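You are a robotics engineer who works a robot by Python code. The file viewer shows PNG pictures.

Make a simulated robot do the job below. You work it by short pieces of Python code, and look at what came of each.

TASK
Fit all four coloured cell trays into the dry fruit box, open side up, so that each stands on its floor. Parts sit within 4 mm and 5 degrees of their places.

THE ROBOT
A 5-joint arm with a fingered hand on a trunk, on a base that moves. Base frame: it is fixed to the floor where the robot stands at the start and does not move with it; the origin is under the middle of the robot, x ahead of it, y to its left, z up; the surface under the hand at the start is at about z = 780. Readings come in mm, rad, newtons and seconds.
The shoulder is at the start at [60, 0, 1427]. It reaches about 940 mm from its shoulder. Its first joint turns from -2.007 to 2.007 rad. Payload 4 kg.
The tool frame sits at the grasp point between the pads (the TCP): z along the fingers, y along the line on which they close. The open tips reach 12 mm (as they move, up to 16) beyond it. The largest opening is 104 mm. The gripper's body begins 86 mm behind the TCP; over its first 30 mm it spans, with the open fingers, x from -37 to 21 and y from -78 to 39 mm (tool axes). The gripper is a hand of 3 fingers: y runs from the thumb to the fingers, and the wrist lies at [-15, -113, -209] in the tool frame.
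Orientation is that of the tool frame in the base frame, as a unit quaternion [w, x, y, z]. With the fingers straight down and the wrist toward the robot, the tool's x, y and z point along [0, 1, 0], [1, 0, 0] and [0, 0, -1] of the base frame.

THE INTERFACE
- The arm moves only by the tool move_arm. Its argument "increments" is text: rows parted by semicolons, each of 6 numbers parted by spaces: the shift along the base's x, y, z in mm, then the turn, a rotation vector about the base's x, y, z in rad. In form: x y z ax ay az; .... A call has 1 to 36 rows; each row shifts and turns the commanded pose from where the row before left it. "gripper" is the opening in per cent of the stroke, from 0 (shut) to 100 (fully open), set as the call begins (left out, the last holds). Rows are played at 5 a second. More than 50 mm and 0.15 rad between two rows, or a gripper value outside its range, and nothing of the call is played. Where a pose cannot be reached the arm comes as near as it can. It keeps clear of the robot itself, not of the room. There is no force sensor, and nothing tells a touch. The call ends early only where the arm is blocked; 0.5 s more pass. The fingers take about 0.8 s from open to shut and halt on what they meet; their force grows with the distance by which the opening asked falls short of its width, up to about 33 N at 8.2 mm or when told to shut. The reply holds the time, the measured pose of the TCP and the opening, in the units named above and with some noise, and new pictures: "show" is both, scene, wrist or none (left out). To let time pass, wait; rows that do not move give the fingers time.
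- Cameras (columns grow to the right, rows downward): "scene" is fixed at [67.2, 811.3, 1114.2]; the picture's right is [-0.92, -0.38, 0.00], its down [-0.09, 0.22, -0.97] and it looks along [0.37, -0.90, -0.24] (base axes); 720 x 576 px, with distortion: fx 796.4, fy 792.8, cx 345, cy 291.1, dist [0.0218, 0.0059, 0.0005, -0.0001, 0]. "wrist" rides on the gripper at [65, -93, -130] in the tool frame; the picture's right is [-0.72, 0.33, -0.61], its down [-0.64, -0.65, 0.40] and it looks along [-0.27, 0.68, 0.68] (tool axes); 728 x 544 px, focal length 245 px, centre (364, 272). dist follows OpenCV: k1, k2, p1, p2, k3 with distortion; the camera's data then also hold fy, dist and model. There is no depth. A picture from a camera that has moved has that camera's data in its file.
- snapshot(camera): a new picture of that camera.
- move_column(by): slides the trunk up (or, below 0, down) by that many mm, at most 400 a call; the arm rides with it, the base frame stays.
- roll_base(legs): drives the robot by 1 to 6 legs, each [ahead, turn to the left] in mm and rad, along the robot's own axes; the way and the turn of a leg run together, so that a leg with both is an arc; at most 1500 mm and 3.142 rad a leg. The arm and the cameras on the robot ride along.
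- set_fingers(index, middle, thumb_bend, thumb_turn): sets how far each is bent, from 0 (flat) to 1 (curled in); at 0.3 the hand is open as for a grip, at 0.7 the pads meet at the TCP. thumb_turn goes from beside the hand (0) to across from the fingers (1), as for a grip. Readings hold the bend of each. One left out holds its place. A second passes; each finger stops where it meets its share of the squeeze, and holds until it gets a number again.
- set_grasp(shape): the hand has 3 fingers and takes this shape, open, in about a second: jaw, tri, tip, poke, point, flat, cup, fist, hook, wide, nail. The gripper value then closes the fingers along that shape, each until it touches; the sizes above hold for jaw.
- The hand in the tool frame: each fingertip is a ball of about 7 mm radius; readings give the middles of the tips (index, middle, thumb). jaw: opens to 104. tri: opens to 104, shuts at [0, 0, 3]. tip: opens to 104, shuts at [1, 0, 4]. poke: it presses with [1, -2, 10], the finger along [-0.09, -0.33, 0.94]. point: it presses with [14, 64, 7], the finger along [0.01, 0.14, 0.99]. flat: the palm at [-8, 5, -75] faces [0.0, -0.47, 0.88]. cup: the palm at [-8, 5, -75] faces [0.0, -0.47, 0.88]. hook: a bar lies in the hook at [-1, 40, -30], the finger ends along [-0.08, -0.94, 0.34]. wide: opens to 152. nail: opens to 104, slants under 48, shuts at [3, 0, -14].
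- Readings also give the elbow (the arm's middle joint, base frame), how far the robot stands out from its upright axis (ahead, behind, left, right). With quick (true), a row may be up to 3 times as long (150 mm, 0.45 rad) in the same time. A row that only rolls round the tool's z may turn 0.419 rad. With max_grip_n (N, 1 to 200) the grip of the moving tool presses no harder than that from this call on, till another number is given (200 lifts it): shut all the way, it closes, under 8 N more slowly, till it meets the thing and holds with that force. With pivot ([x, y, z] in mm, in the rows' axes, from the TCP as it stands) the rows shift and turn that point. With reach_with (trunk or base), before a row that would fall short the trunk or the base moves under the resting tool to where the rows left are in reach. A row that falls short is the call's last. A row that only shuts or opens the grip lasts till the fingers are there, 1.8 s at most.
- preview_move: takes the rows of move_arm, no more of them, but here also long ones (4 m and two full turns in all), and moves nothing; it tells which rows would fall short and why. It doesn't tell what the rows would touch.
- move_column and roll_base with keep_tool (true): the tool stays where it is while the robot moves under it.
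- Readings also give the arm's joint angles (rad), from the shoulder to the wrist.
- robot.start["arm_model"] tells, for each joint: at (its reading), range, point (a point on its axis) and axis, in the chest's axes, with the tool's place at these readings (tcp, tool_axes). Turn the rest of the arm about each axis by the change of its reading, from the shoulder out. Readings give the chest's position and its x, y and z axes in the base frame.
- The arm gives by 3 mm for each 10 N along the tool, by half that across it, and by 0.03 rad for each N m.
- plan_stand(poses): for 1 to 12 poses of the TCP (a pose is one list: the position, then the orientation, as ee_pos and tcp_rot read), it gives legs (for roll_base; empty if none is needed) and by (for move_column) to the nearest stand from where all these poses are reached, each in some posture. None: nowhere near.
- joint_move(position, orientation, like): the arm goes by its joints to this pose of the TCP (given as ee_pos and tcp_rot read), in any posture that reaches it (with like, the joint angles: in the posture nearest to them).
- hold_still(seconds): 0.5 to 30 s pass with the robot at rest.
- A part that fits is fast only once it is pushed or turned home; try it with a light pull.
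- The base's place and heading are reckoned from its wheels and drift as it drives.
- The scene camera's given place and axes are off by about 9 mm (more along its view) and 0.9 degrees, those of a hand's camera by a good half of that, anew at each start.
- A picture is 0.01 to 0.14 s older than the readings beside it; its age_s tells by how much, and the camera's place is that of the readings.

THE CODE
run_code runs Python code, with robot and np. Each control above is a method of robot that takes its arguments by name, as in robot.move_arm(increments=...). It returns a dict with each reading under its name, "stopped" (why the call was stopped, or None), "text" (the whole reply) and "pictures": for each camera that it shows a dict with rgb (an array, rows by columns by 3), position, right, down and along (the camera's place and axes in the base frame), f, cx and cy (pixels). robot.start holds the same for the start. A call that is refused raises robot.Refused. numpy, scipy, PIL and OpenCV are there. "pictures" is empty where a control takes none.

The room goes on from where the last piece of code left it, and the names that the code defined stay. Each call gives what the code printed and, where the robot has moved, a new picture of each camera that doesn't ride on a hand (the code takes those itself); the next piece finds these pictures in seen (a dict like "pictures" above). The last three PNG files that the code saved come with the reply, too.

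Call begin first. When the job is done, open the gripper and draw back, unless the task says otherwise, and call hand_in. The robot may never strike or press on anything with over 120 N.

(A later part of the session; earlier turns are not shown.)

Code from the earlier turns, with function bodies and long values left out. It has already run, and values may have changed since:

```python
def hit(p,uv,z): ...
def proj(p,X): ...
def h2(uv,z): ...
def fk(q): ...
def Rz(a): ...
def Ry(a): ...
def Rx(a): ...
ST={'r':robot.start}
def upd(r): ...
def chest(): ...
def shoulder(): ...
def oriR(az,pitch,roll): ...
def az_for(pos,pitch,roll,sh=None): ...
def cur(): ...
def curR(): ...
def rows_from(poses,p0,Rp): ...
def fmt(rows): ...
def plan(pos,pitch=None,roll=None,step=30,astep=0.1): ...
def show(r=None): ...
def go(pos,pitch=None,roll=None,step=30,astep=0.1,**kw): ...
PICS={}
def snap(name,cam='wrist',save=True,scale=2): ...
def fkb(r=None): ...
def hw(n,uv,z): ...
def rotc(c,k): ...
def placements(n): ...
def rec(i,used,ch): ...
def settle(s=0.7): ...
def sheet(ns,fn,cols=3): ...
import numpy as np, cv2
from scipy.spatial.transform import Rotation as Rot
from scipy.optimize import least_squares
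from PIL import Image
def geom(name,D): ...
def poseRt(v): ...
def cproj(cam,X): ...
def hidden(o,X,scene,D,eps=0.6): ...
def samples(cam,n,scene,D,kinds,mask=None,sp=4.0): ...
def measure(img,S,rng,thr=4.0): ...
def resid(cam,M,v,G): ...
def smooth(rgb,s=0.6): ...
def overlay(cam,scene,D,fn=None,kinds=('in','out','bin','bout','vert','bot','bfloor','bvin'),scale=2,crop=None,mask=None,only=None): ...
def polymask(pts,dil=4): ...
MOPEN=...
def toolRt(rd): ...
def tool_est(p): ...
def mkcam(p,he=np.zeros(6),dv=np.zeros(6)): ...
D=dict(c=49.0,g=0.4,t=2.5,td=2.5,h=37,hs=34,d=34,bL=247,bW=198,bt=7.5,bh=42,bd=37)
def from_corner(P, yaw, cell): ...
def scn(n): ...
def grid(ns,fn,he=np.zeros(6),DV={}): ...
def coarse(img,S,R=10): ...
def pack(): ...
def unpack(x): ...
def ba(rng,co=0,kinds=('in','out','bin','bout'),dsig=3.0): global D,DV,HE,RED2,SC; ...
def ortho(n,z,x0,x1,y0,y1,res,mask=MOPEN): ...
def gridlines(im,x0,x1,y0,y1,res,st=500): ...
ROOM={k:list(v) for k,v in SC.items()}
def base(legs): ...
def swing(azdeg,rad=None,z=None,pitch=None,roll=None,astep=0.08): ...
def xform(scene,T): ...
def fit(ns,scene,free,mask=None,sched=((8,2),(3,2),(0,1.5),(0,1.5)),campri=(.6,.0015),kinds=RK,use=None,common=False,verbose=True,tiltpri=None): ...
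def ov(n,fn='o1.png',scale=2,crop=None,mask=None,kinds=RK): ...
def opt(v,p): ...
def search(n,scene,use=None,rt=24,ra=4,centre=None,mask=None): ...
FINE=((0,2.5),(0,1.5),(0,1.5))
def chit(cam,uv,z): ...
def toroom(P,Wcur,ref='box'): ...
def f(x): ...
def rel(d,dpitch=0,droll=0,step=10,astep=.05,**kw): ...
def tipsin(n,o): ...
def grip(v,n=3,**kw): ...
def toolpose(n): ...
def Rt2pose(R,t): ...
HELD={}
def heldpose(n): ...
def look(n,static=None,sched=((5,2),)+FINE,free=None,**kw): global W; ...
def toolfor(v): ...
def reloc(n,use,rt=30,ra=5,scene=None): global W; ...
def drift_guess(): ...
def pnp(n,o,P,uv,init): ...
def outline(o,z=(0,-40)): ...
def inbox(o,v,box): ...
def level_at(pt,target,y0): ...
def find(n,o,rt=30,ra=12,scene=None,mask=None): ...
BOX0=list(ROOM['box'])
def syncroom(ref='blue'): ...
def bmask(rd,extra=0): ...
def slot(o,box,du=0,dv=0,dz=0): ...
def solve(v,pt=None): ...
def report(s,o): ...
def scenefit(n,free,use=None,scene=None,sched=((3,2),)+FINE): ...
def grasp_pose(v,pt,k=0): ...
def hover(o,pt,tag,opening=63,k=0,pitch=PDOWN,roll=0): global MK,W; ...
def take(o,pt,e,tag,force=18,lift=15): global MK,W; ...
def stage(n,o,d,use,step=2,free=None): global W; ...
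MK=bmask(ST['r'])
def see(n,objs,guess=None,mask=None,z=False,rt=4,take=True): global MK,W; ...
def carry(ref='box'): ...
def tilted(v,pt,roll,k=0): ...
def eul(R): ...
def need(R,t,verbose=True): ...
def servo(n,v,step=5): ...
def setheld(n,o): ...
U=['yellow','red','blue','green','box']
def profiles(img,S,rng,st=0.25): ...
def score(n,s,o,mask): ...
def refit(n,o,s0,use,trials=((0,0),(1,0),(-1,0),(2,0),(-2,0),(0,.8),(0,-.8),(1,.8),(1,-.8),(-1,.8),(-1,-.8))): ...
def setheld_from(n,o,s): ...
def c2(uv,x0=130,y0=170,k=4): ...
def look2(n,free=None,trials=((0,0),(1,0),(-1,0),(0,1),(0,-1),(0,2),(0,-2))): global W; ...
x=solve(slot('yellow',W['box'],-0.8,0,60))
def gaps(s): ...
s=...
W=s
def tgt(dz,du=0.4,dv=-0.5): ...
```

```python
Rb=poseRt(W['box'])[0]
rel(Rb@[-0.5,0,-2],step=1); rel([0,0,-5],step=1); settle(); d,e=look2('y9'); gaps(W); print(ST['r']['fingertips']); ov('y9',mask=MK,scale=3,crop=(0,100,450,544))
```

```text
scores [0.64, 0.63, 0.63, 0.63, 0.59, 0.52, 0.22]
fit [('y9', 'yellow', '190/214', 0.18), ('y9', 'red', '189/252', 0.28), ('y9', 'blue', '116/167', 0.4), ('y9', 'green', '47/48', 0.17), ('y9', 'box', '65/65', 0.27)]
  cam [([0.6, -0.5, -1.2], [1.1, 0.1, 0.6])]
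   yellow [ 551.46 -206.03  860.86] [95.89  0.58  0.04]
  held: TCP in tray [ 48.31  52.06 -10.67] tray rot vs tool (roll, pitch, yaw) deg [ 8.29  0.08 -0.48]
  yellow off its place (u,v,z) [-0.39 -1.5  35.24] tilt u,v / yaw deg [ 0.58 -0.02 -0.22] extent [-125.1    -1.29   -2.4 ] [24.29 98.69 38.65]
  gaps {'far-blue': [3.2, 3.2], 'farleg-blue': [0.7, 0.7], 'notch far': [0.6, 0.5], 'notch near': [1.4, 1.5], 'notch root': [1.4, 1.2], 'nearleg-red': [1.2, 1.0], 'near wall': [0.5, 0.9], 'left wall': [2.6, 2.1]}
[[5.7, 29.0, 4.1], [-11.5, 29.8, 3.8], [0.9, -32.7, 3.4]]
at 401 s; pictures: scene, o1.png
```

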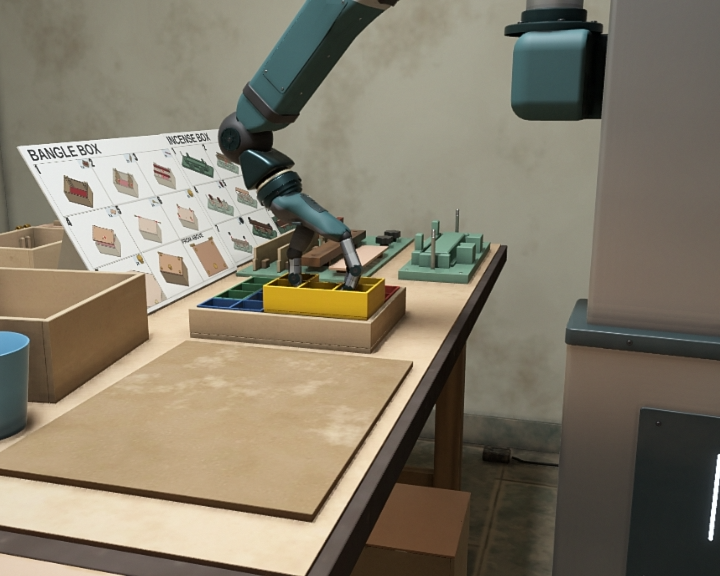

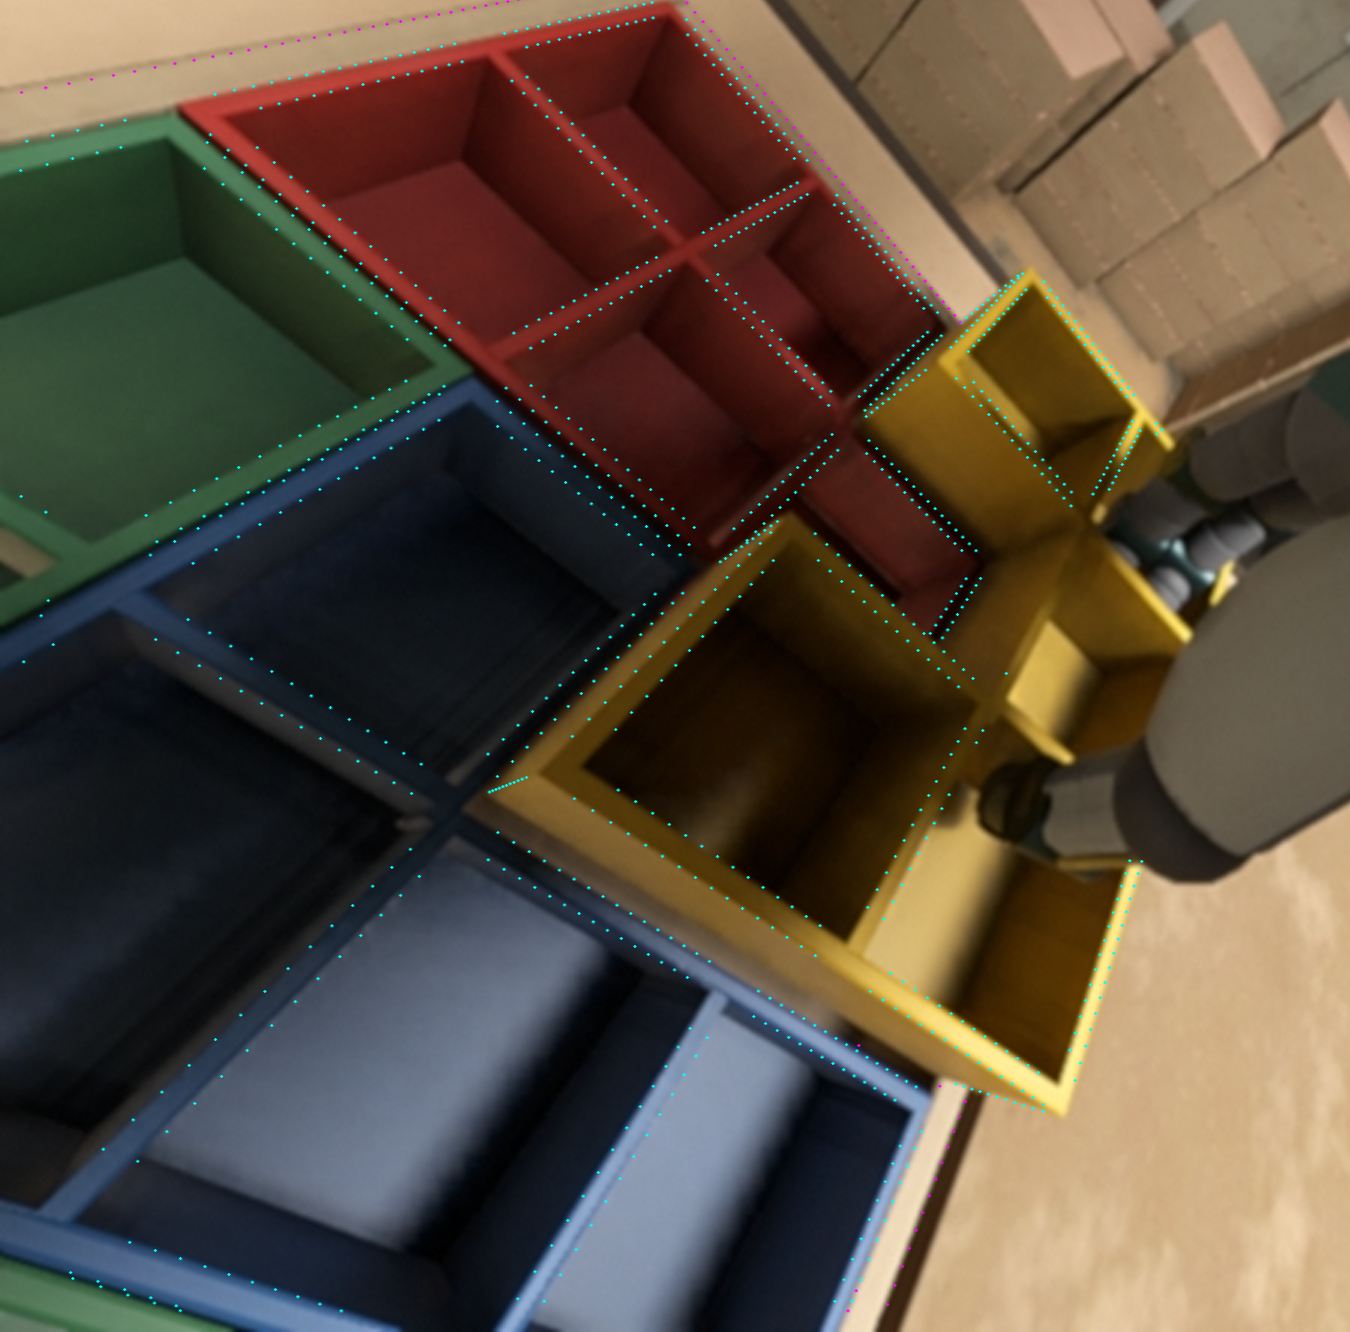

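```python
def okk(): 
    p=-HELD['R'].T@HELD['t']; return abs(p[2]+10.7)<0.9 and np.abs(np.degrees(e[:2])).max()<1.4
rel(Rb@[0.25,0.2,-6],step=1); settle(); d,e=look2('y10'); gaps(W)
if okk():
    rel(Rb@[0.1-d[0],-1.1-d[1],-12],step=2); settle(); d,e=look2('y11'); gaps(W)
    if okk():
        rel(Rb@[0.1-d[0],-1.1-d[1],3-d[2]],step=2); settle(); d,e=look2('y12'); gaps(W); ov('y12',mask=MK)
print(ST['r']['fingertips'])
```

```text
scores [0.65, 0.65, 0.64, 0.64, 0.64, 0.43, 0.32]
fit [('y10', 'yellow', '189/213', 0.18), ('y10', 'red', '201/254', 0.24), ('y10', 'blue', '114/162', 0.34), ('y10', 'green', '46/47', 0.12), ('y10', 'box', '64/64', 0.35)]
  cam [([0.4, -1.2, -0.2], [0.6, 0.0, 0.9])]
   yellow [ 551.85 -206.23  853.62] [95.71  0.84  0.08]
  held: TCP in tray [ 48.41  52.16 -10.72] tray rot vs tool (roll, pitch, yaw) deg [ 7.97  0.06 -0.65]
  yellow off its place (u,v,z) [ 0.07 -1.59 28.16] tilt u,v / yaw deg [ 0.85 -0.   -0.4 ] extent [-124.81   -1.6    -9.7 ] [24.88 99.01 31.76]
  gaps {'far-blue': [2.9, 2.6], 'farleg-blue': [0.5, 0.7], 'notch far': [0.9, 0.9], 'notch near': [1.1, 1.1], 'notch root': [1.4, 1.4], 'nearleg-red': [1.4, 1.3], 'near wall': [0.8, 1.5], 'left wall': [2.8, 1.8]}
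  scores [0.62, 0.62, 0.62, 0.62, 0.55, 0.35, 0.34]
fit [('y11', 'yellow', '183/211', 0.22), ('y11', 'red', '203/258', 0.21), ('y11', 'blue', '102/154', 0.47), ('y11', 'green', '41/41', 0.1), ('y11', 'box', '62/62', 0.4)]
  cam [([0.1, -0.8, -0.4], [0.2, -0.1, -0.9])]
   yellow [ 551.94 -204.91  842.27] [95.79  0.72 -0.03]
  held: TCP in tray [ 48.44  52.11 -10.72] tray rot vs tool (roll, pitch, yaw) deg [ 8.09  0.21 -0.59]
  yellow off its place (u,v,z) [ 0.26 -0.36 16.65] tilt u,v / yaw deg [ 0.72 -0.1  -0.32] extent [-124.54   -0.27  -21.22] [ 25.08 100.05  20.28]
  gaps {'far-blue': [2.6, 2.4], 'farleg-blue': [1.8, 1.9], 'notch far': [1.2, 1.1], 'notch near': [0.8, 0.9], 'notch root': [2.6, 2.5], 'nearleg-red': [2.5, 2.4], 'near wall': [1.1, 1.7], 'left wall': [1.5, 0.7]}
  scores [0.57, 0.57, 0.56, 0.54, 0.44, 0.42, 0.21]
fit [('y12', 'yellow', '140/188', 0.14), ('y12', 'red', '224/268', 0.27), ('y12', 'blue', '97/148', 0.43), ('y12', 'green', '41/41', 0.09), ('y12', 'box', '85/89', 0.34)]
  cam [([-0.3, -0.5, -0.8], [1.0, -0.4, 0.3])]
   yellow [ 552.6  -205.72  827.82] [96.15  1.24 -0.34]
  held: TCP in tray [ 48.01  52.12 -10.59] tray rot vs tool (roll, pitch, yaw) deg [ 7.71  0.51 -0.14]
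  yellow off its place (u,v,z) [ 0.64 -1.55  2.14] tilt u,v / yaw deg [ 1.19 -0.47  0.04] extent [-123.89   -1.08  -36.67] [25.51 98.82  6.61]
  gaps {'far-blue': [1.7, 2.1], 'farleg-blue': [1.3, 1.1], 'notch far': [2.2, 1.8], 'notch near': [-0.2, 0.2], 'notch root': [1.8, 1.4], 'nearleg-red': [1.4, 1.0], 'near wall': [2.1, 2.0], 'left wall': [2.0, 2.1]}
[[5.7, 29.0, 4.1], [-11.5, 29.8, 3.8], [-0.1, -33.4, 3.5]]
at 409 s; pictures: scene, o1.png
```

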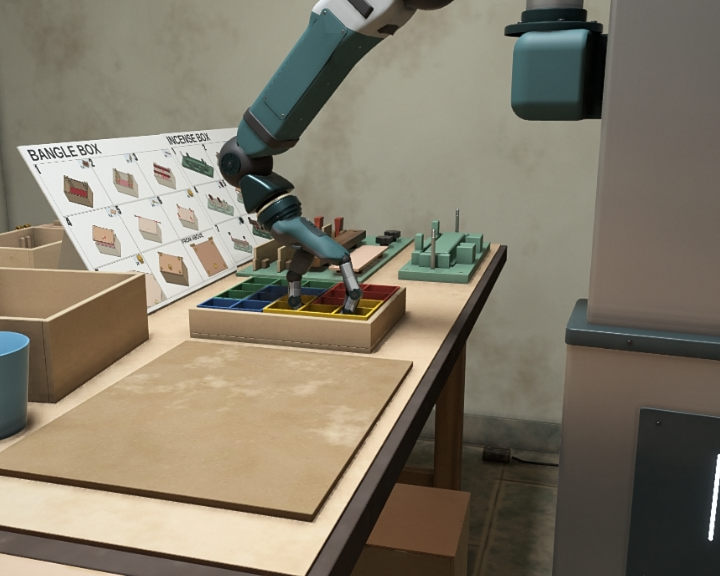

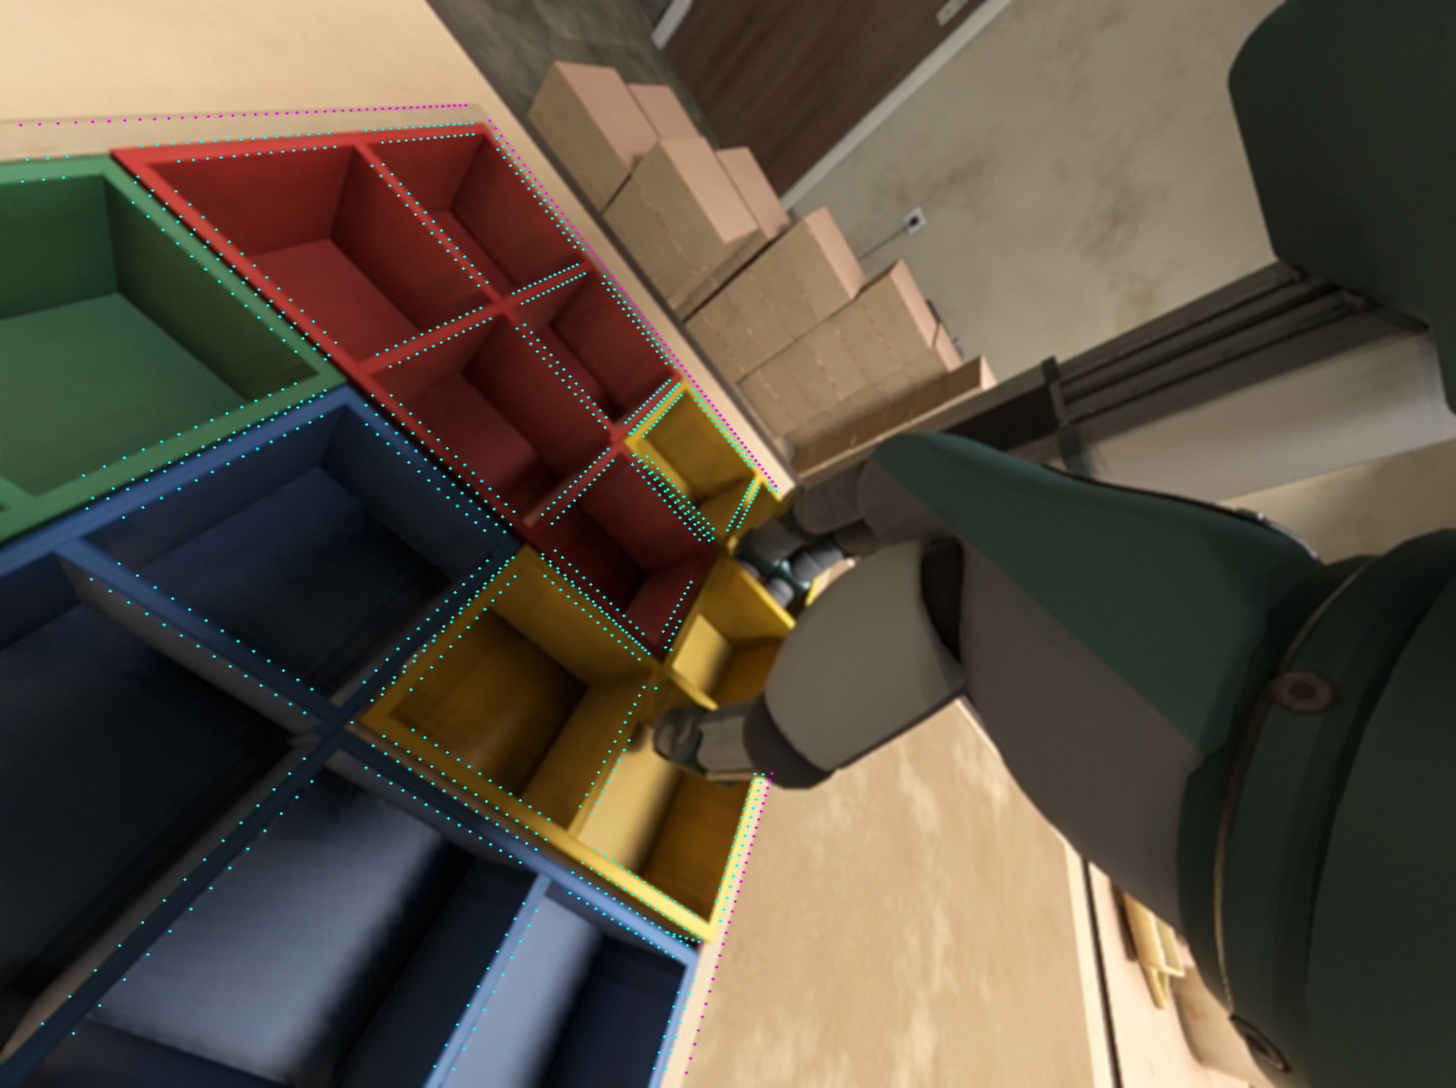

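```python
rel(Rb@[-0.3,0.2,-2.8],step=1); settle(); d,e=look2('y13')
grip(53); grip(61); settle(); print(ST['r']['fingertips']); HELD['o']=None
rel([0,0,35],step=4); rel([0,0,60],step=15); settle(); show()
snap('sc4',cam='scene',save=False); Image.fromarray(cv2.resize(PICS['sc4']['rgb'][180:370,160:440],None,fx=5,fy=5,interpolation=cv2.INTER_CUBIC)).save('o1.png')
```

```text
scores [0.58, 0.58, 0.58, 0.56, 0.45, 0.39, 0.17]
fit [('y13', 'yellow', '145/191', 0.12), ('y13', 'red', '228/267', 0.22), ('y13', 'blue', '99/148', 0.56), ('y13', 'green', '41/41', 0.13), ('y13', 'box', '84/88', 0.32)]
  cam [([0.5, -0.4, -0.4], [0.1, -0.4, 0.2])]
   yellow [ 552.58 -204.47  826.62] [96.2  -0.07 -0.4 ]
  held: TCP in tray [ 48.05  52.17 -10.69] tray rot vs tool (roll, pitch, yaw) deg [ 8.91  0.45 -0.12]
  yellow off its place (u,v,z) [ 0.73 -0.34  0.33] tilt u,v / yaw deg [-0.11 -0.39  0.08] extent [-123.83   -0.03  -37.33] [25.58 99.27  3.88]
[[5.9, 39.2, 3.3], [-10.9, 39.1, 4.5], [0.3, -39.7, 3.4]]
t 417.7 pos [495.8, -161.3, 911.0] pitch 3.803 roll 2.890 q [-1.461, 1.251, 0.0, 1.124, 0.0, 1.428, 2.89] gap 63.5 chest [3.7, -51.9, 1278.2] base [5.6, -50.7, -1.554]
at 418 s; pictures: scene, o1.png
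```

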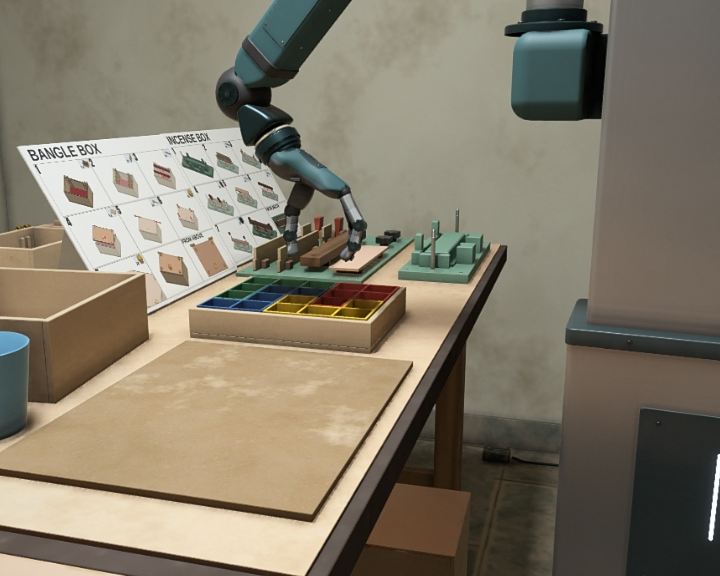

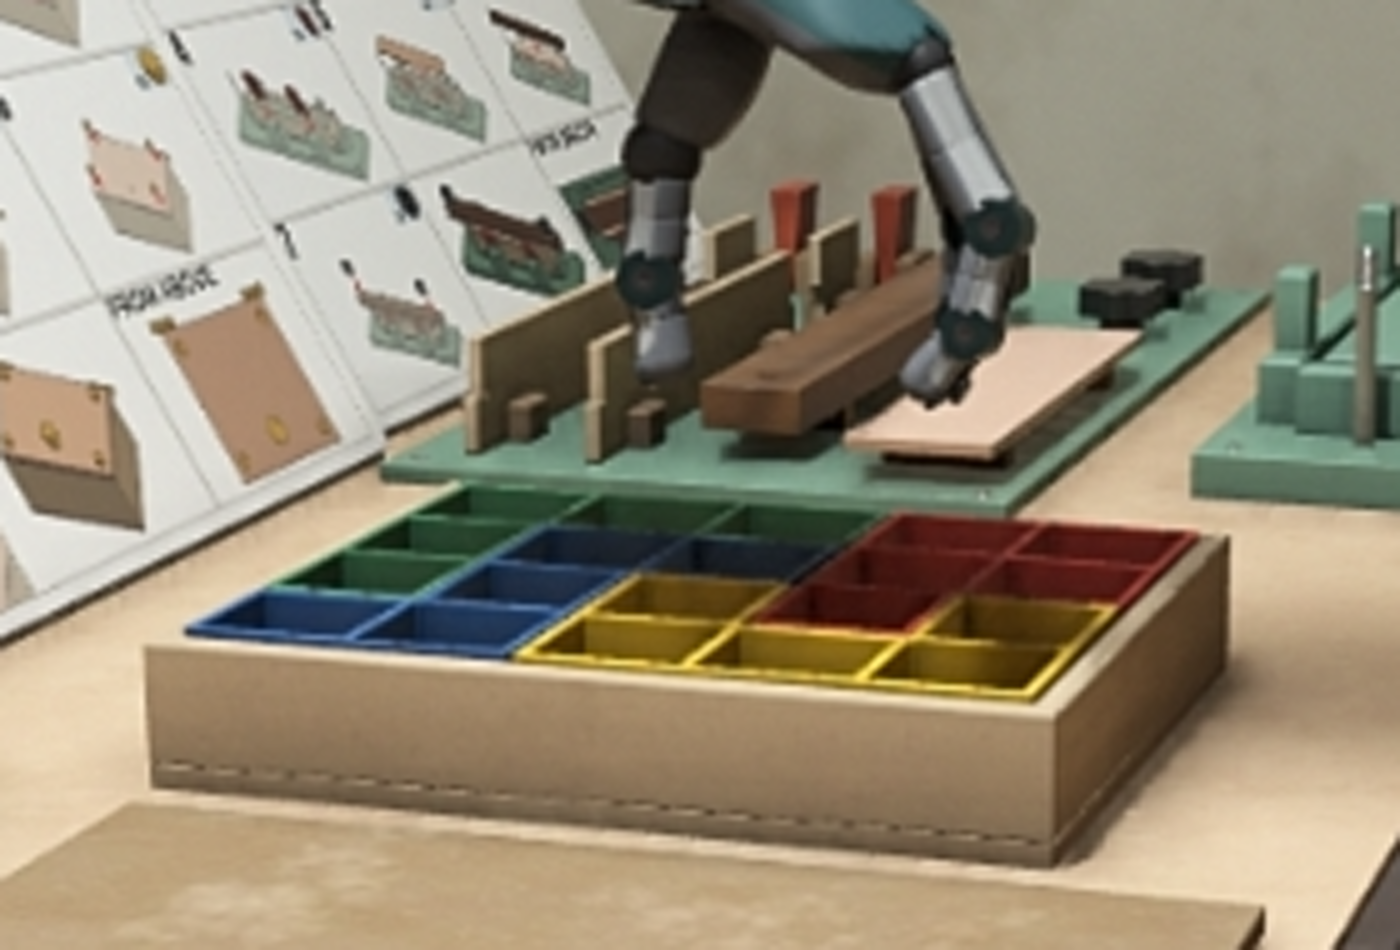

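```python
go((490,-170,960),step=15); go((480,-190,960),np.pi,1.5,astep=.12,gripper=100); go((500,-270,945),np.pi,0,astep=.12); settle(); show()
W['yellow']=W['yellow'][:4]; W['yellow'][2]=825.9
snap('z0',save=False); reloc('z0',U,rt=4,ra=1)
r_=see('z0',U,mask=MOPEN,take=False); ov('z0',mask=MOPEN)
r2w,w2r=carry()
for o in('green','blue','red','yellow'): ROOM[o]=w2r(W[o])
s=scenefit('sc5',{o:[0,1,3] for o in ROOM}); print('box moved',np.array(s['box'][:2])-BOX0[:2],np.degrees(s['box'][3]-BOX0[3]))
```

```text
t 427.4 pos [495.8, -269.5, 943.9] pitch 3.144 roll -0.002 q [-1.21, 0.983, 0.0, 1.494, 0.0, 0.667, -0.002] gap 96.6 chest [3.7, -51.9, 1278.2] base [5.6, -50.7, -1.554]
search [0.16 0.42] -0.4 score 5.46
fit [('z0', 'yellow', '294/294', 0.16), ('z0', 'red', '160/160', 0.17), ('z0', 'blue', '294/296', 0.29), ('z0', 'green', '254/258', 0.18), ('z0', 'box', '222/263', 0.37)]
  common [-1.   -0.36] 0.26
  cam [([0.0, -0.0, 0.4], [0.4, -0.3, -0.0])]
  room: base [  3.04 -45.  ] heading -89.5 shoulder [   3.53 -104.99]
fit [('z0', 'yellow', '294/294', 0.13), ('z0', 'red', '233/242', 0.17), ('z0', 'blue', '293/296', 0.2), ('z0', 'green', '247/252', 0.15), ('z0', 'box', '178/293', 0.27)]
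  cam [([-0.0, -0.0, 0.7], [0.1, -0.4, 0.0])]
   yellow [ 551.29 -204.42  825.9 ] [96.1]
   red [ 460.76 -315.53  825.9 ] [5.64]
   blue [ 557.03 -255.    825.9 ] [5.71]
   green [ 561.08 -304.94  825.78] [5.34]
   box [ 551.85 -228.7   822.96] [5.61]
  yellow off its place (u,v,z) [ 1.56 -1.21  0.  ] tilt u,v / yaw deg [0.   0.   0.48] extent [-123.31   -1.34  -37.06] [26.52 98.92  2.94]
  red off its place (u,v,z) [ 0.83 -2.49  0.  ] tilt u,v / yaw deg [0.   0.   0.03] extent [-123.68 -102.02  -37.06] [-24.63  47.03   2.94]
  blue off its place (u,v,z) [ 2.49 -1.6   0.  ] tilt u,v / yaw deg [0.  0.  0.1] extent [-21.96 -51.22 -37.06] [126.95  98.03   2.94]
  green off its place (u,v,z) [ 1.87 -2.11 -0.12] tilt u,v / yaw deg [ 0.    0.   -0.27] extent [ -22.89 -101.87  -37.18] [126.82  47.36   2.82]
fit [('sc5', 'green', '269/270', 0.47), ('sc5', 'blue', '288/289', 0.49), ('sc5', 'red', '168/169', 0.39), ('sc5', 'yellow', '268/268', 0.32), ('sc5', 'box', '189/193', 0.37)]
  cam [([-0.0, 0.0, 0.0], [-0.0, -0.0, -0.0])]
   green [ 557.03 -305.81  825.78] [4.66]
   blue [ 552.78 -252.03  825.9 ] [5.36]
   red [ 458.11 -315.58  825.9 ] [5.59]
   yellow [ 548.17 -202.1   825.9 ] [95.91]
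   box [ 548.98 -229.1   822.96] [4.99]
box moved [27.26 23.23] -14.645205745856257
at 430 s; pictures: scene, o1.png
```

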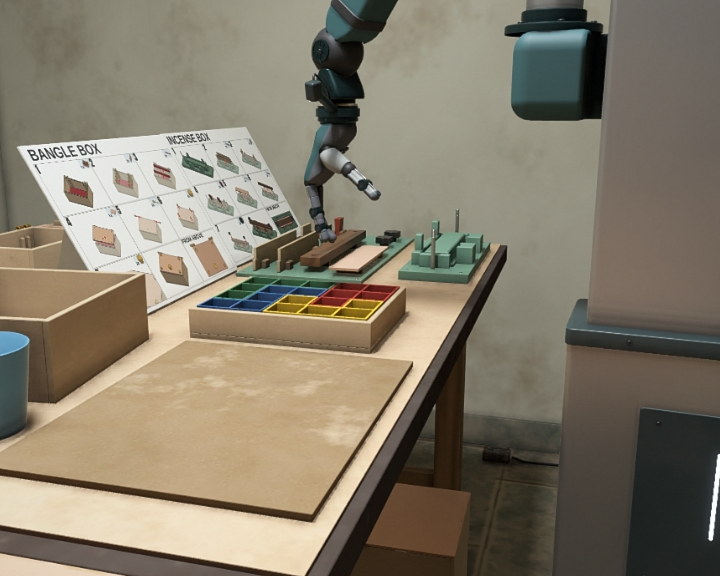

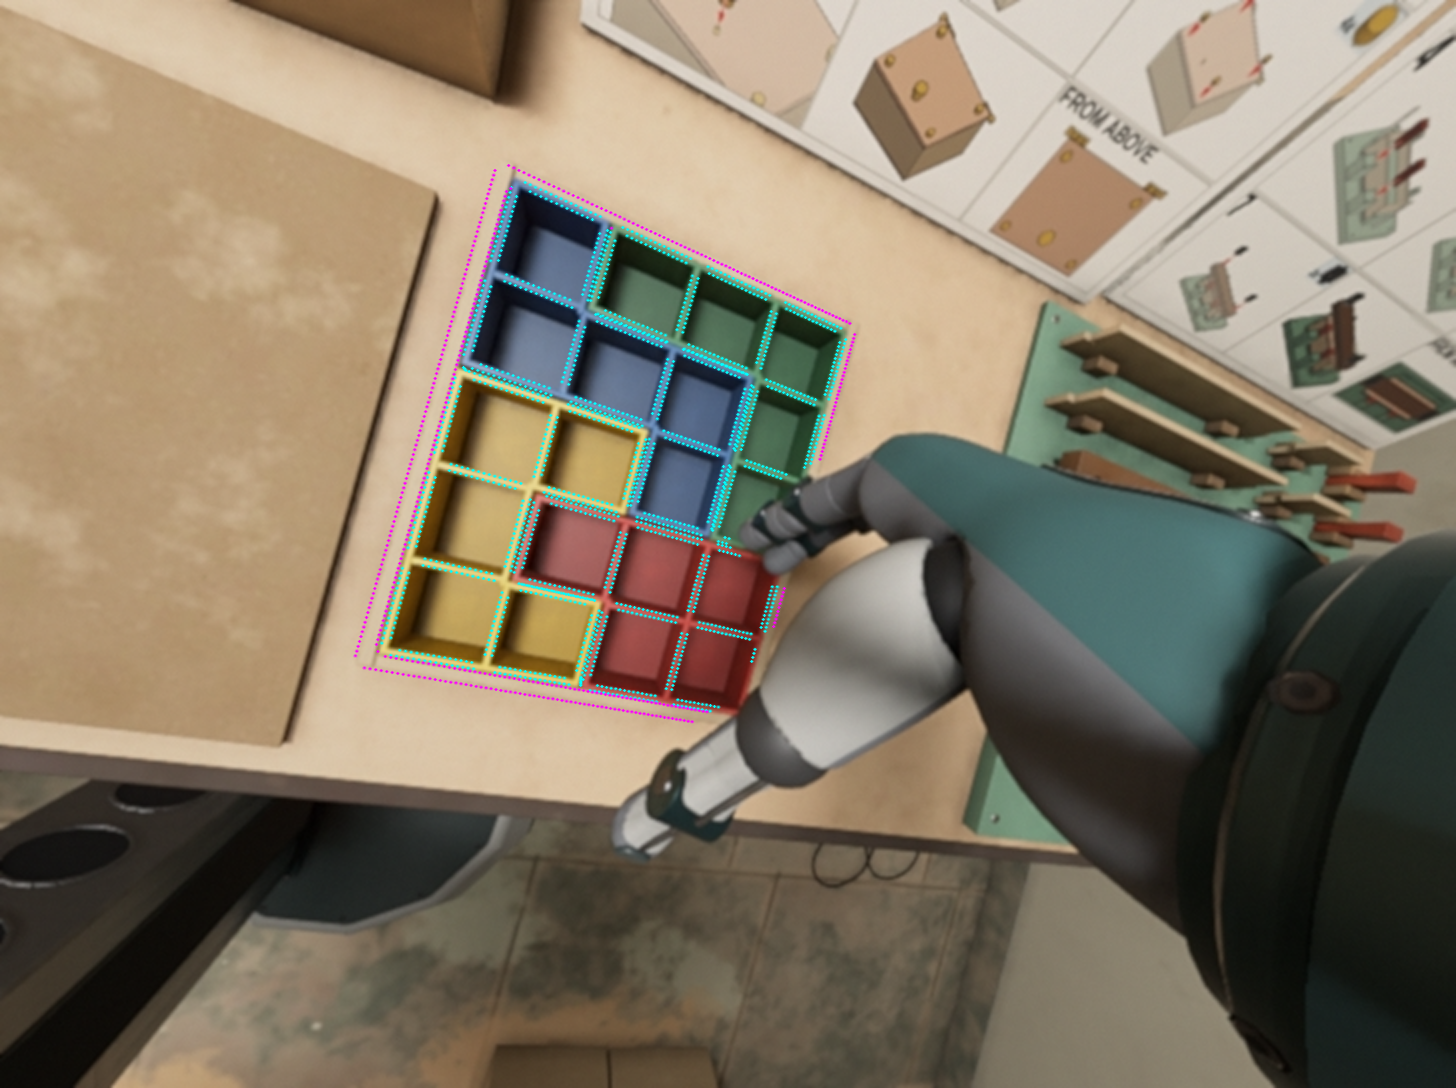

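```python
W['box']=[553.3,-230.2,W['box'][2],np.radians(6.0)]
def tip_pose(tip,yaw,pitch):
    tm=np.mean(ST['r']['fingertips'][:2],0); p=np.array(tip,float); ro=0.
    def f(x):
        R=oriR(az_for(x[:3],pitch,x[3]),pitch,x[3]); y=R[:,1]
        return np.r_[x[:3]+R@tm-tip,100*((np.arctan2(y[1],y[0])-yaw+np.pi)%(2*np.pi)-np.pi)]
    x=least_squares(f,np.r_[p,-yaw]).x; return x[:3],pitch,x[3]
def tips_now(): return np.array(ST['r']['ee_pos'])+np.array(ST['r']['fingertips'])@curR().T
def move_box_model(s,T,c):
    R=Rz(T[2]); c=np.array([c[0],c[1],0.]); return {k:list(R@(np.array(v[:3])-c)+c+[T[0],T[1],0])+[v[3]+T[2]] for k,v in s.items()}
def boxcheck(n,guess):
    global ROOM
    snap(n,cam='scene',save=False); s=move_box_model(ROOM,guess,ROOM['box']); T=search(n,s,rt=12,ra=5); s=xform(s,T)
    s=fit([n],s,{},common=True,sched=FINE,kinds=('in','out','bin','bout','vert','bvin','bvout','bbot')); ROOM=s
    print('box off its start',np.array(s['box'][:2])-BOX0[:2],np.degrees(s['box'][3]-BOX0[3]).round(1)); ov(n,scale=4,crop=(140,170,470,390))
ROOM['box']=list(s['box'])
for o in('green','blue','red','yellow'): ROOM[o]=slot(o,ROOM['box'],0,-.7)
Rb=poseRt(W['box'])[0]
p,pi,ro=tip_pose(opt(W['box'],(-50,130,-16)),W['box'][3]+np.pi/2,np.pi); print(p,ro)
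go(p+[0,0,80],pi,ro,astep=.12); settle(); print(tips_now())
rel([0,0,-80],step=10); settle(); print((tips_now()-W['box'][:3])@Rb)
rel(Rb@[2,-38,0],step=2.5); settle(); print((tips_now()-W['box'][:3])@Rb,ST['r']['fingertips'])
rel(Rb@[0,12,0],step=6); rel([0,0,80],step=15); settle()
boxcheck('sc6',(2,-19,np.radians(6)))
```

```text
[ 491.68 -151.01  845.06] -1.6814723314991995
[[ 484.97 -107.31  888.15]
 [ 501.84 -105.21  887.59]
 [ 499.85 -199.31  959.74]]
[[-55.9  131.46 -14.31]
 [-38.9  131.78 -14.88]
 [-50.72  38.4   57.28]]
[[-49.96  88.12 -10.88]
 [-33.36  89.15 -14.34]
 [-50.14   0.53  57.74]] [[6.0, 52.1, 4.2], [-10.5, 55.9, 5.5], [0.3, -59.0, 2.1]]
search [17.8  -3.44] -2.7 score 5.15
fit [('sc6', 'green', '234/234', 0.48), ('sc6', 'blue', '255/257', 0.55), ('sc6', 'red', '125/129', 0.35), ('sc6', 'yellow', '204/207', 0.48), ('sc6', 'box', '246/268', 0.4)]
  common [2.02 0.54] -0.67
  cam [([-0.0, 0.0, -0.0], [0.0, 0.0, 0.0])]
box off its start [34.35 -1.45] -12.0
at 448 s; pictures: scene, o1.png
```

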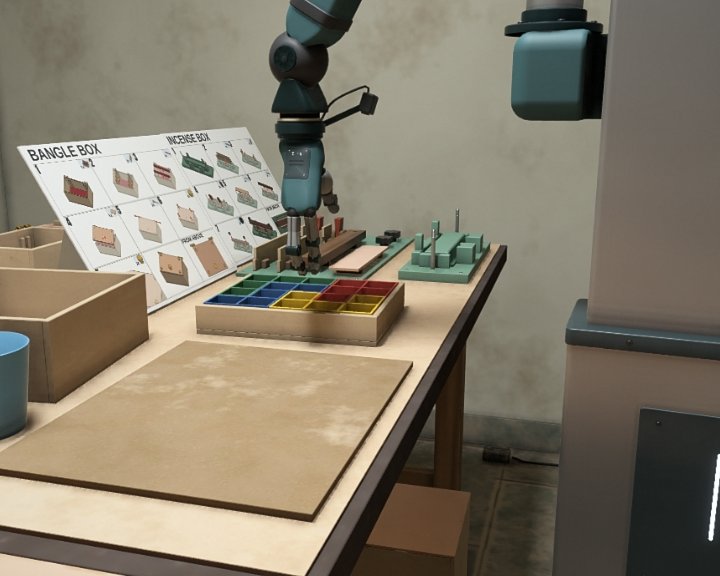

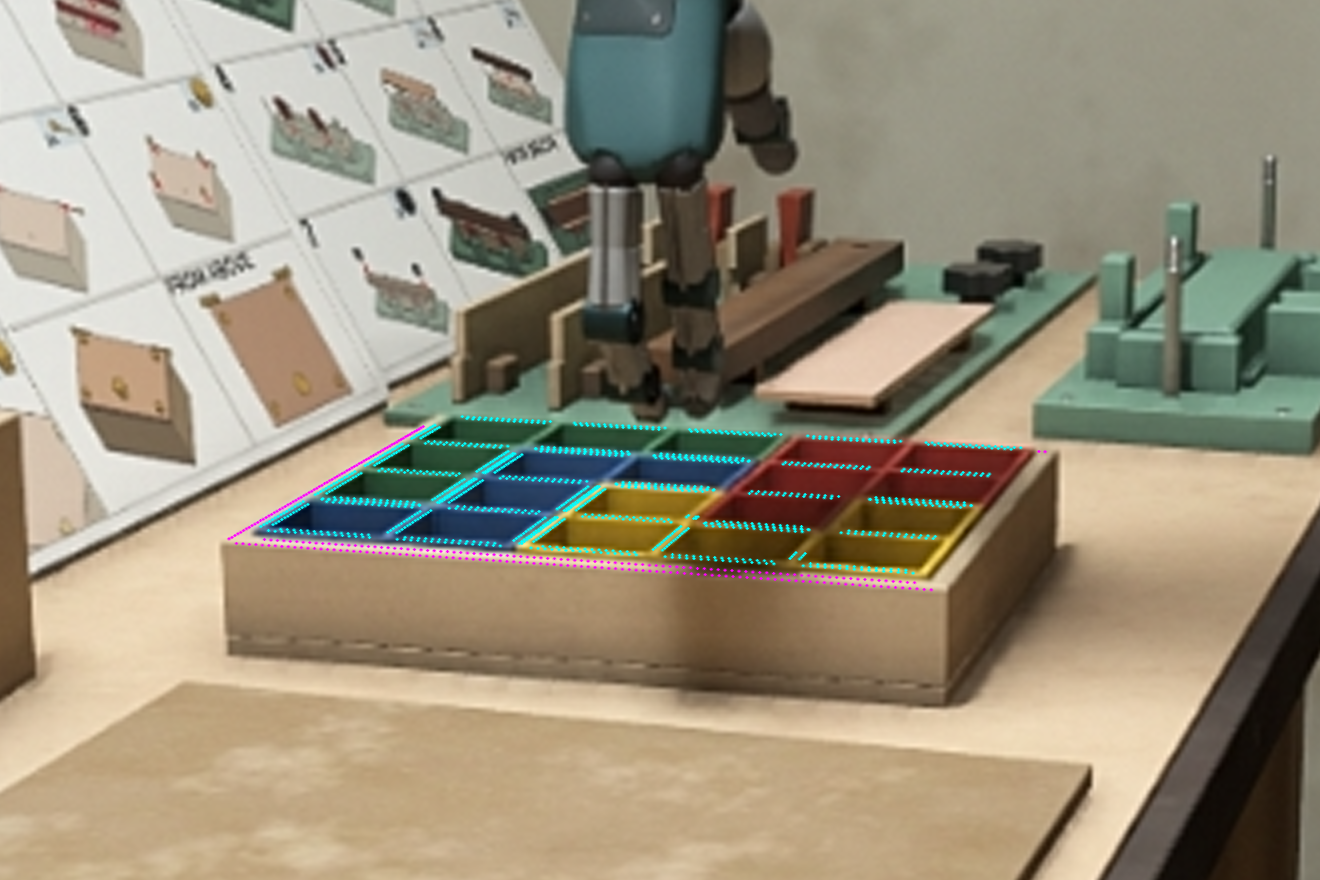

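```python
print(W['box'], ROOM['box'], BOX0)
r=robot.snapshot(camera='wrist')
from PIL import Image
Image.fromarray(r['pictures']['wrist']['rgb']).save('now_w.png')
r2=robot.snapshot(camera='scene')
Image.fromarray(r2['pictures']['scene']['rgb']).save('now_s.png')
print(r['text'])
```

```text
[553.3, -230.2, np.float64(822.9637677330679), np.float64(0.10471975511965978)] [np.float64(556.0685563486866), np.float64(-253.7825827419157), np.float64(822.9637677330678), np.float64(0.13291256341507512)] [np.float64(521.7149569929653), np.float64(-252.33025254026367), np.float64(822.9637677330679), np.float64(0.342662279588403)]
taken
at 450 s; pictures: now_w.png, now_s.png
```

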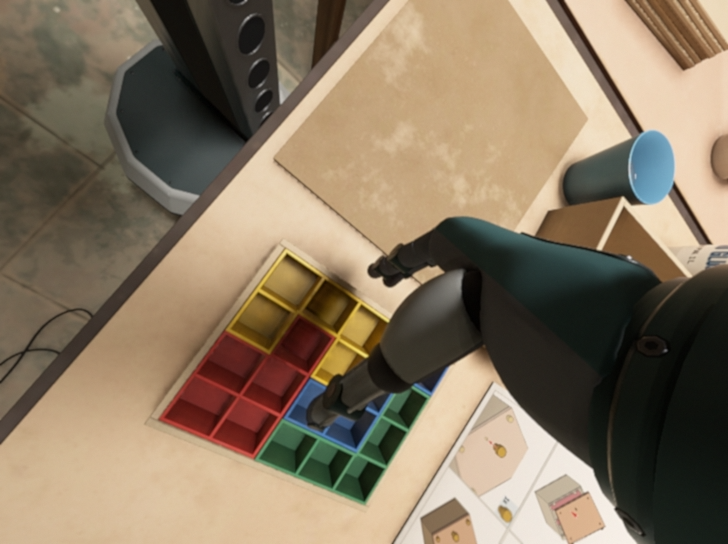

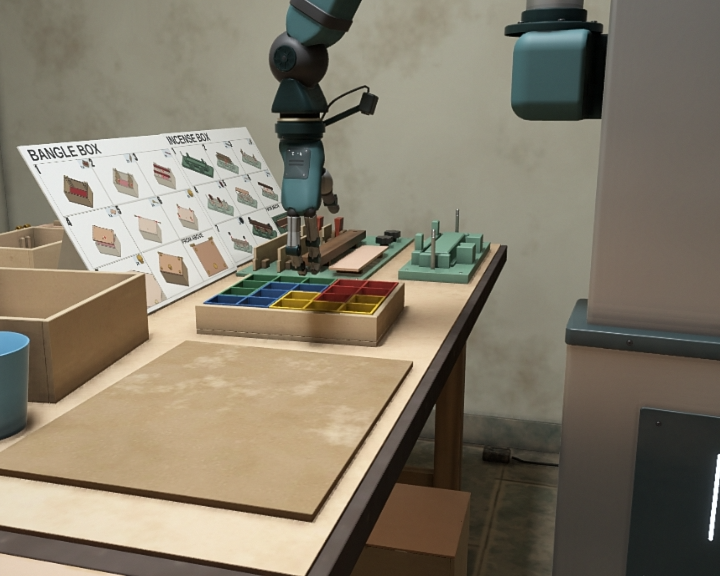

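```python
print({k:np.round(v,2) for k,v in W.items()})
print({k:np.round(v,2) for k,v in ROOM.items()})
print(cur(), tips_now())
```

```text
{'green': array([ 561.08, -304.94,  825.78,    0.09]), 'blue': array([ 557.03, -255.  ,  825.9 ,    0.1 ]), 'red': array([ 460.76, -315.53,  825.9 ,    0.1 ]), 'yellow': array([ 551.29, -204.42,  825.9 ,    1.68]), 'box': array([ 553.3 , -230.2 ,  822.96,    0.1 ])}
{'green': array([ 566.1 , -328.81,  825.9 ,    0.13]), 'blue': array([ 559.47, -279.26,  825.9 ,    0.13]), 'red': array([ 466.98, -342.07,  825.9 ,    0.13]), 'yellow': array([ 552.85, -229.7 ,  825.9 ,    1.7 ]), 'box': array([ 556.07, -253.78,  822.96,    0.13])}
(array([ 498.6, -175.8,  926.7]), 3.1470000000000002, -1.676) [[ 490.75 -135.28  890.71]
 [ 507.44 -130.76  887.74]
 [ 500.82 -224.15  960.51]]
at 450 s; pictures: none, as the robot has not moved
```

```python
W=move_box_model(W,(560.5-553.3,-254.6+230.2,np.radians(2.5)),W['box'])
snap('p2a',save=False)
T=search('p2a',W,rt=12,ra=3,mask=MOPEN); s=xform(W,T)
W=fit(['p2a'],s,{},common=True,sched=FINE,mask=MOPEN)
print(np.round(W['box'],2),np.degrees(W['box'][3]))
ov('p2a')
print(D if isinstance(D,dict) else D)
yaw=W['box'][3]
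for pitch in (2.7,2.85,3.0):
  for u,z in ((155,80),(155,-16),(100,-16)):
    p,pi,ro=tip_pose(opt(W['box'],(u,70,z)),yaw,pitch)
    R=oriR(az_for(p,pi,ro),pi,ro); tips=p+np.array(ST['r']['fingertips'])@R.T
    print(pitch,u,z,np.round(p,1),round(ro,3),'tips',np.round(tips,0).tolist(),'wrist dist',np.linalg.norm(p+R@np.array([-15,-113,-209])-shoulder()).round(0))
```

```text
search [1.16 2.3 ] -0.4 score 4.92
fit [('p2a', 'green', '230/272', 0.27), ('p2a', 'blue', '78/98', 0.19), ('p2a', 'red', '211/285', 0.17), ('p2a', 'yellow', '226/233', 0.22), ('p2a', 'box', '243/303', 0.45)]
  common [-1.02 -0.89] 0.3
  cam [([0.0, 0.0, 0.3], [0.3, 0.1, -0.0])]
[ 560.19 -253.29  822.96    0.15] 8.400456756729868
{'c': np.float64(50.05753262543917), 'g': np.float64(0.4382692296400556), 't': np.float64(3.2821817173234145), 'td': np.float64(3.4147034031266), 'h': 40.0, 'hs': np.float64(35.96876417082187), 'd': np.float64(32.529563950134666), 'bL': np.float64(251.1712238506286), 'bW': np.float64(201.38394097086595), 'bt': np.float64(7.531316336575942), 'bh': np.float64(42.11525443419415), 'bd': np.float64(34.63088526698521)}
2.7 155 80 [ 648.9 -166.1  918.9] -0.291 tips [[700.0, -153.0, 902.0], [707.0, -169.0, 903.0], [591.0, -175.0, 930.0]] wrist dist 595.0
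2.7 155 -16 [ 648.9 -166.1  822.9] -0.291 tips [[700.0, -153.0, 806.0], [707.0, -169.0, 807.0], [591.0, -175.0, 834.0]] wrist dist 623.0
2.7 100 -16 [ 594.5 -174.1  823. ] -0.316 tips [[645.0, -162.0, 806.0], [653.0, -177.0, 808.0], [537.0, -183.0, 834.0]] wrist dist 573.0
2.85 155 80 [ 651.8 -165.9  926.7] -0.279 tips [[700.0, -153.0, 903.0], [707.0, -169.0, 903.0], [596.0, -174.0, 946.0]] wrist dist 628.0
2.85 155 -16 [ 651.8 -165.9  830.7] -0.279 tips [[700.0, -153.0, 807.0], [707.0, -169.0, 807.0], [596.0, -174.0, 850.0]] wrist dist 653.0
2.85 100 -16 [ 597.4 -173.9  830.8] -0.302 tips [[645.0, -161.0, 807.0], [653.0, -177.0, 807.0], [542.0, -182.0, 850.0]] wrist dist 603.0
3.0 155 80 [ 655.8 -165.5  934. ] -0.26 tips [[700.0, -153.0, 904.0], [707.0, -169.0, 902.0], [604.0, -173.0, 961.0]] wrist dist 666.0
3.0 155 -16 [ 655.8 -165.5  838. ] -0.26 tips [[700.0, -153.0, 808.0], [707.0, -169.0, 806.0], [604.0, -173.0, 865.0]] wrist dist 688.0
3.0 100 -16 [ 601.4 -173.5  838.1] -0.282 tips [[645.0, -161.0, 808.0], [652.0, -177.0, 806.0], [549.0, -181.0, 865.0]] wrist dist 637.0
at 452 s; pictures: o1.png
```

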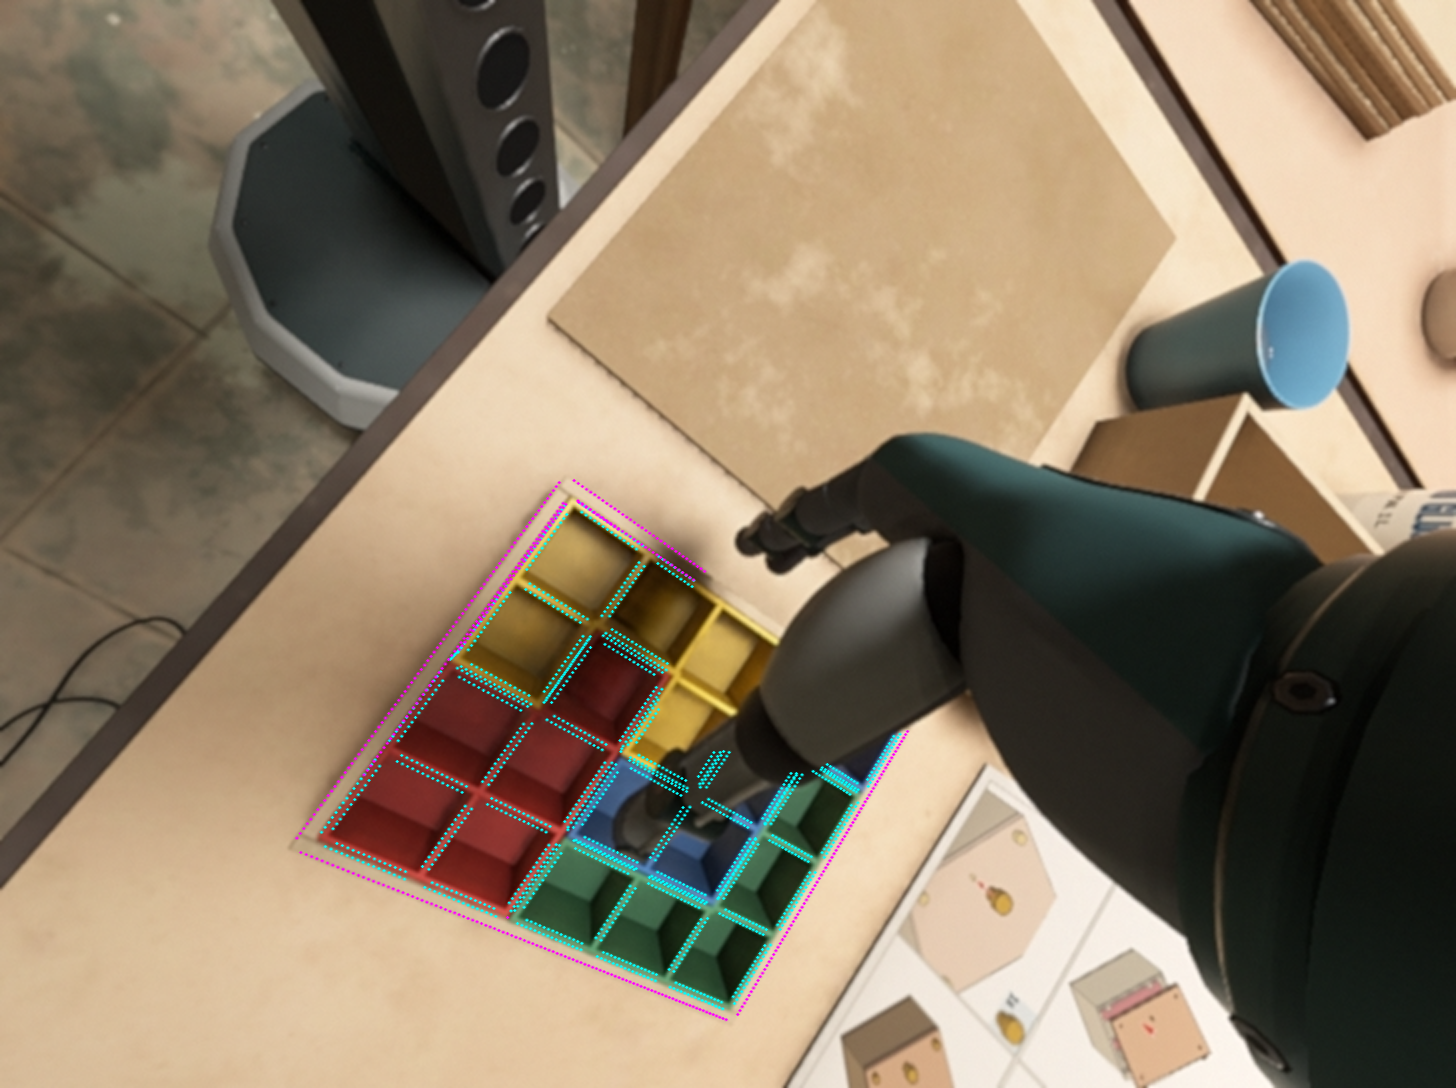

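```python
yaw=W['box'][3]
p,pi,ro=tip_pose(opt(W['box'],(151,62,85)),yaw,2.85)
print(p,pi,ro)
r=rel((0,0,30),step=15)
r=go(p+np.array([0,0,15]),pi,ro,step=20,astep=.1); print(r['stopped'])
r=go(p,pi,ro,step=10); settle(); print(r['stopped'],cur(),tips_now())
snap('p2b',save=False)
W=fit(['p2b'],W,{},common=True,sched=FINE,mask=MOPEN); print(np.round(W['box'],2),np.degrees(W['box'][3])); ov('p2b')
```

```text
[ 649.05 -174.35  931.78] 2.85 -0.2934009506855381
None
None (array([ 649.6, -175.1,  931. ]), 2.847, -0.297) [[ 697.38 -162.55  907.38]
 [ 704.73 -178.48  907.03]
 [ 594.28 -183.31  949.92]]
fit [('p2b', 'green', '174/188', 0.46), ('p2b', 'blue', '201/216', 0.39), ('p2b', 'red', '116/160', 0.39), ('p2b', 'yellow', '225/225', 0.24), ('p2b', 'box', '190/192', 0.37)]
  common [ 0.45 -0.36] -0.01
  cam [([-0.0, 0.0, 0.4], [0.3, 0.5, 0.0])]
[ 560.6  -253.66  822.96    0.15] 8.391194135673882
at 461 s; pictures: scene, o1.png
```

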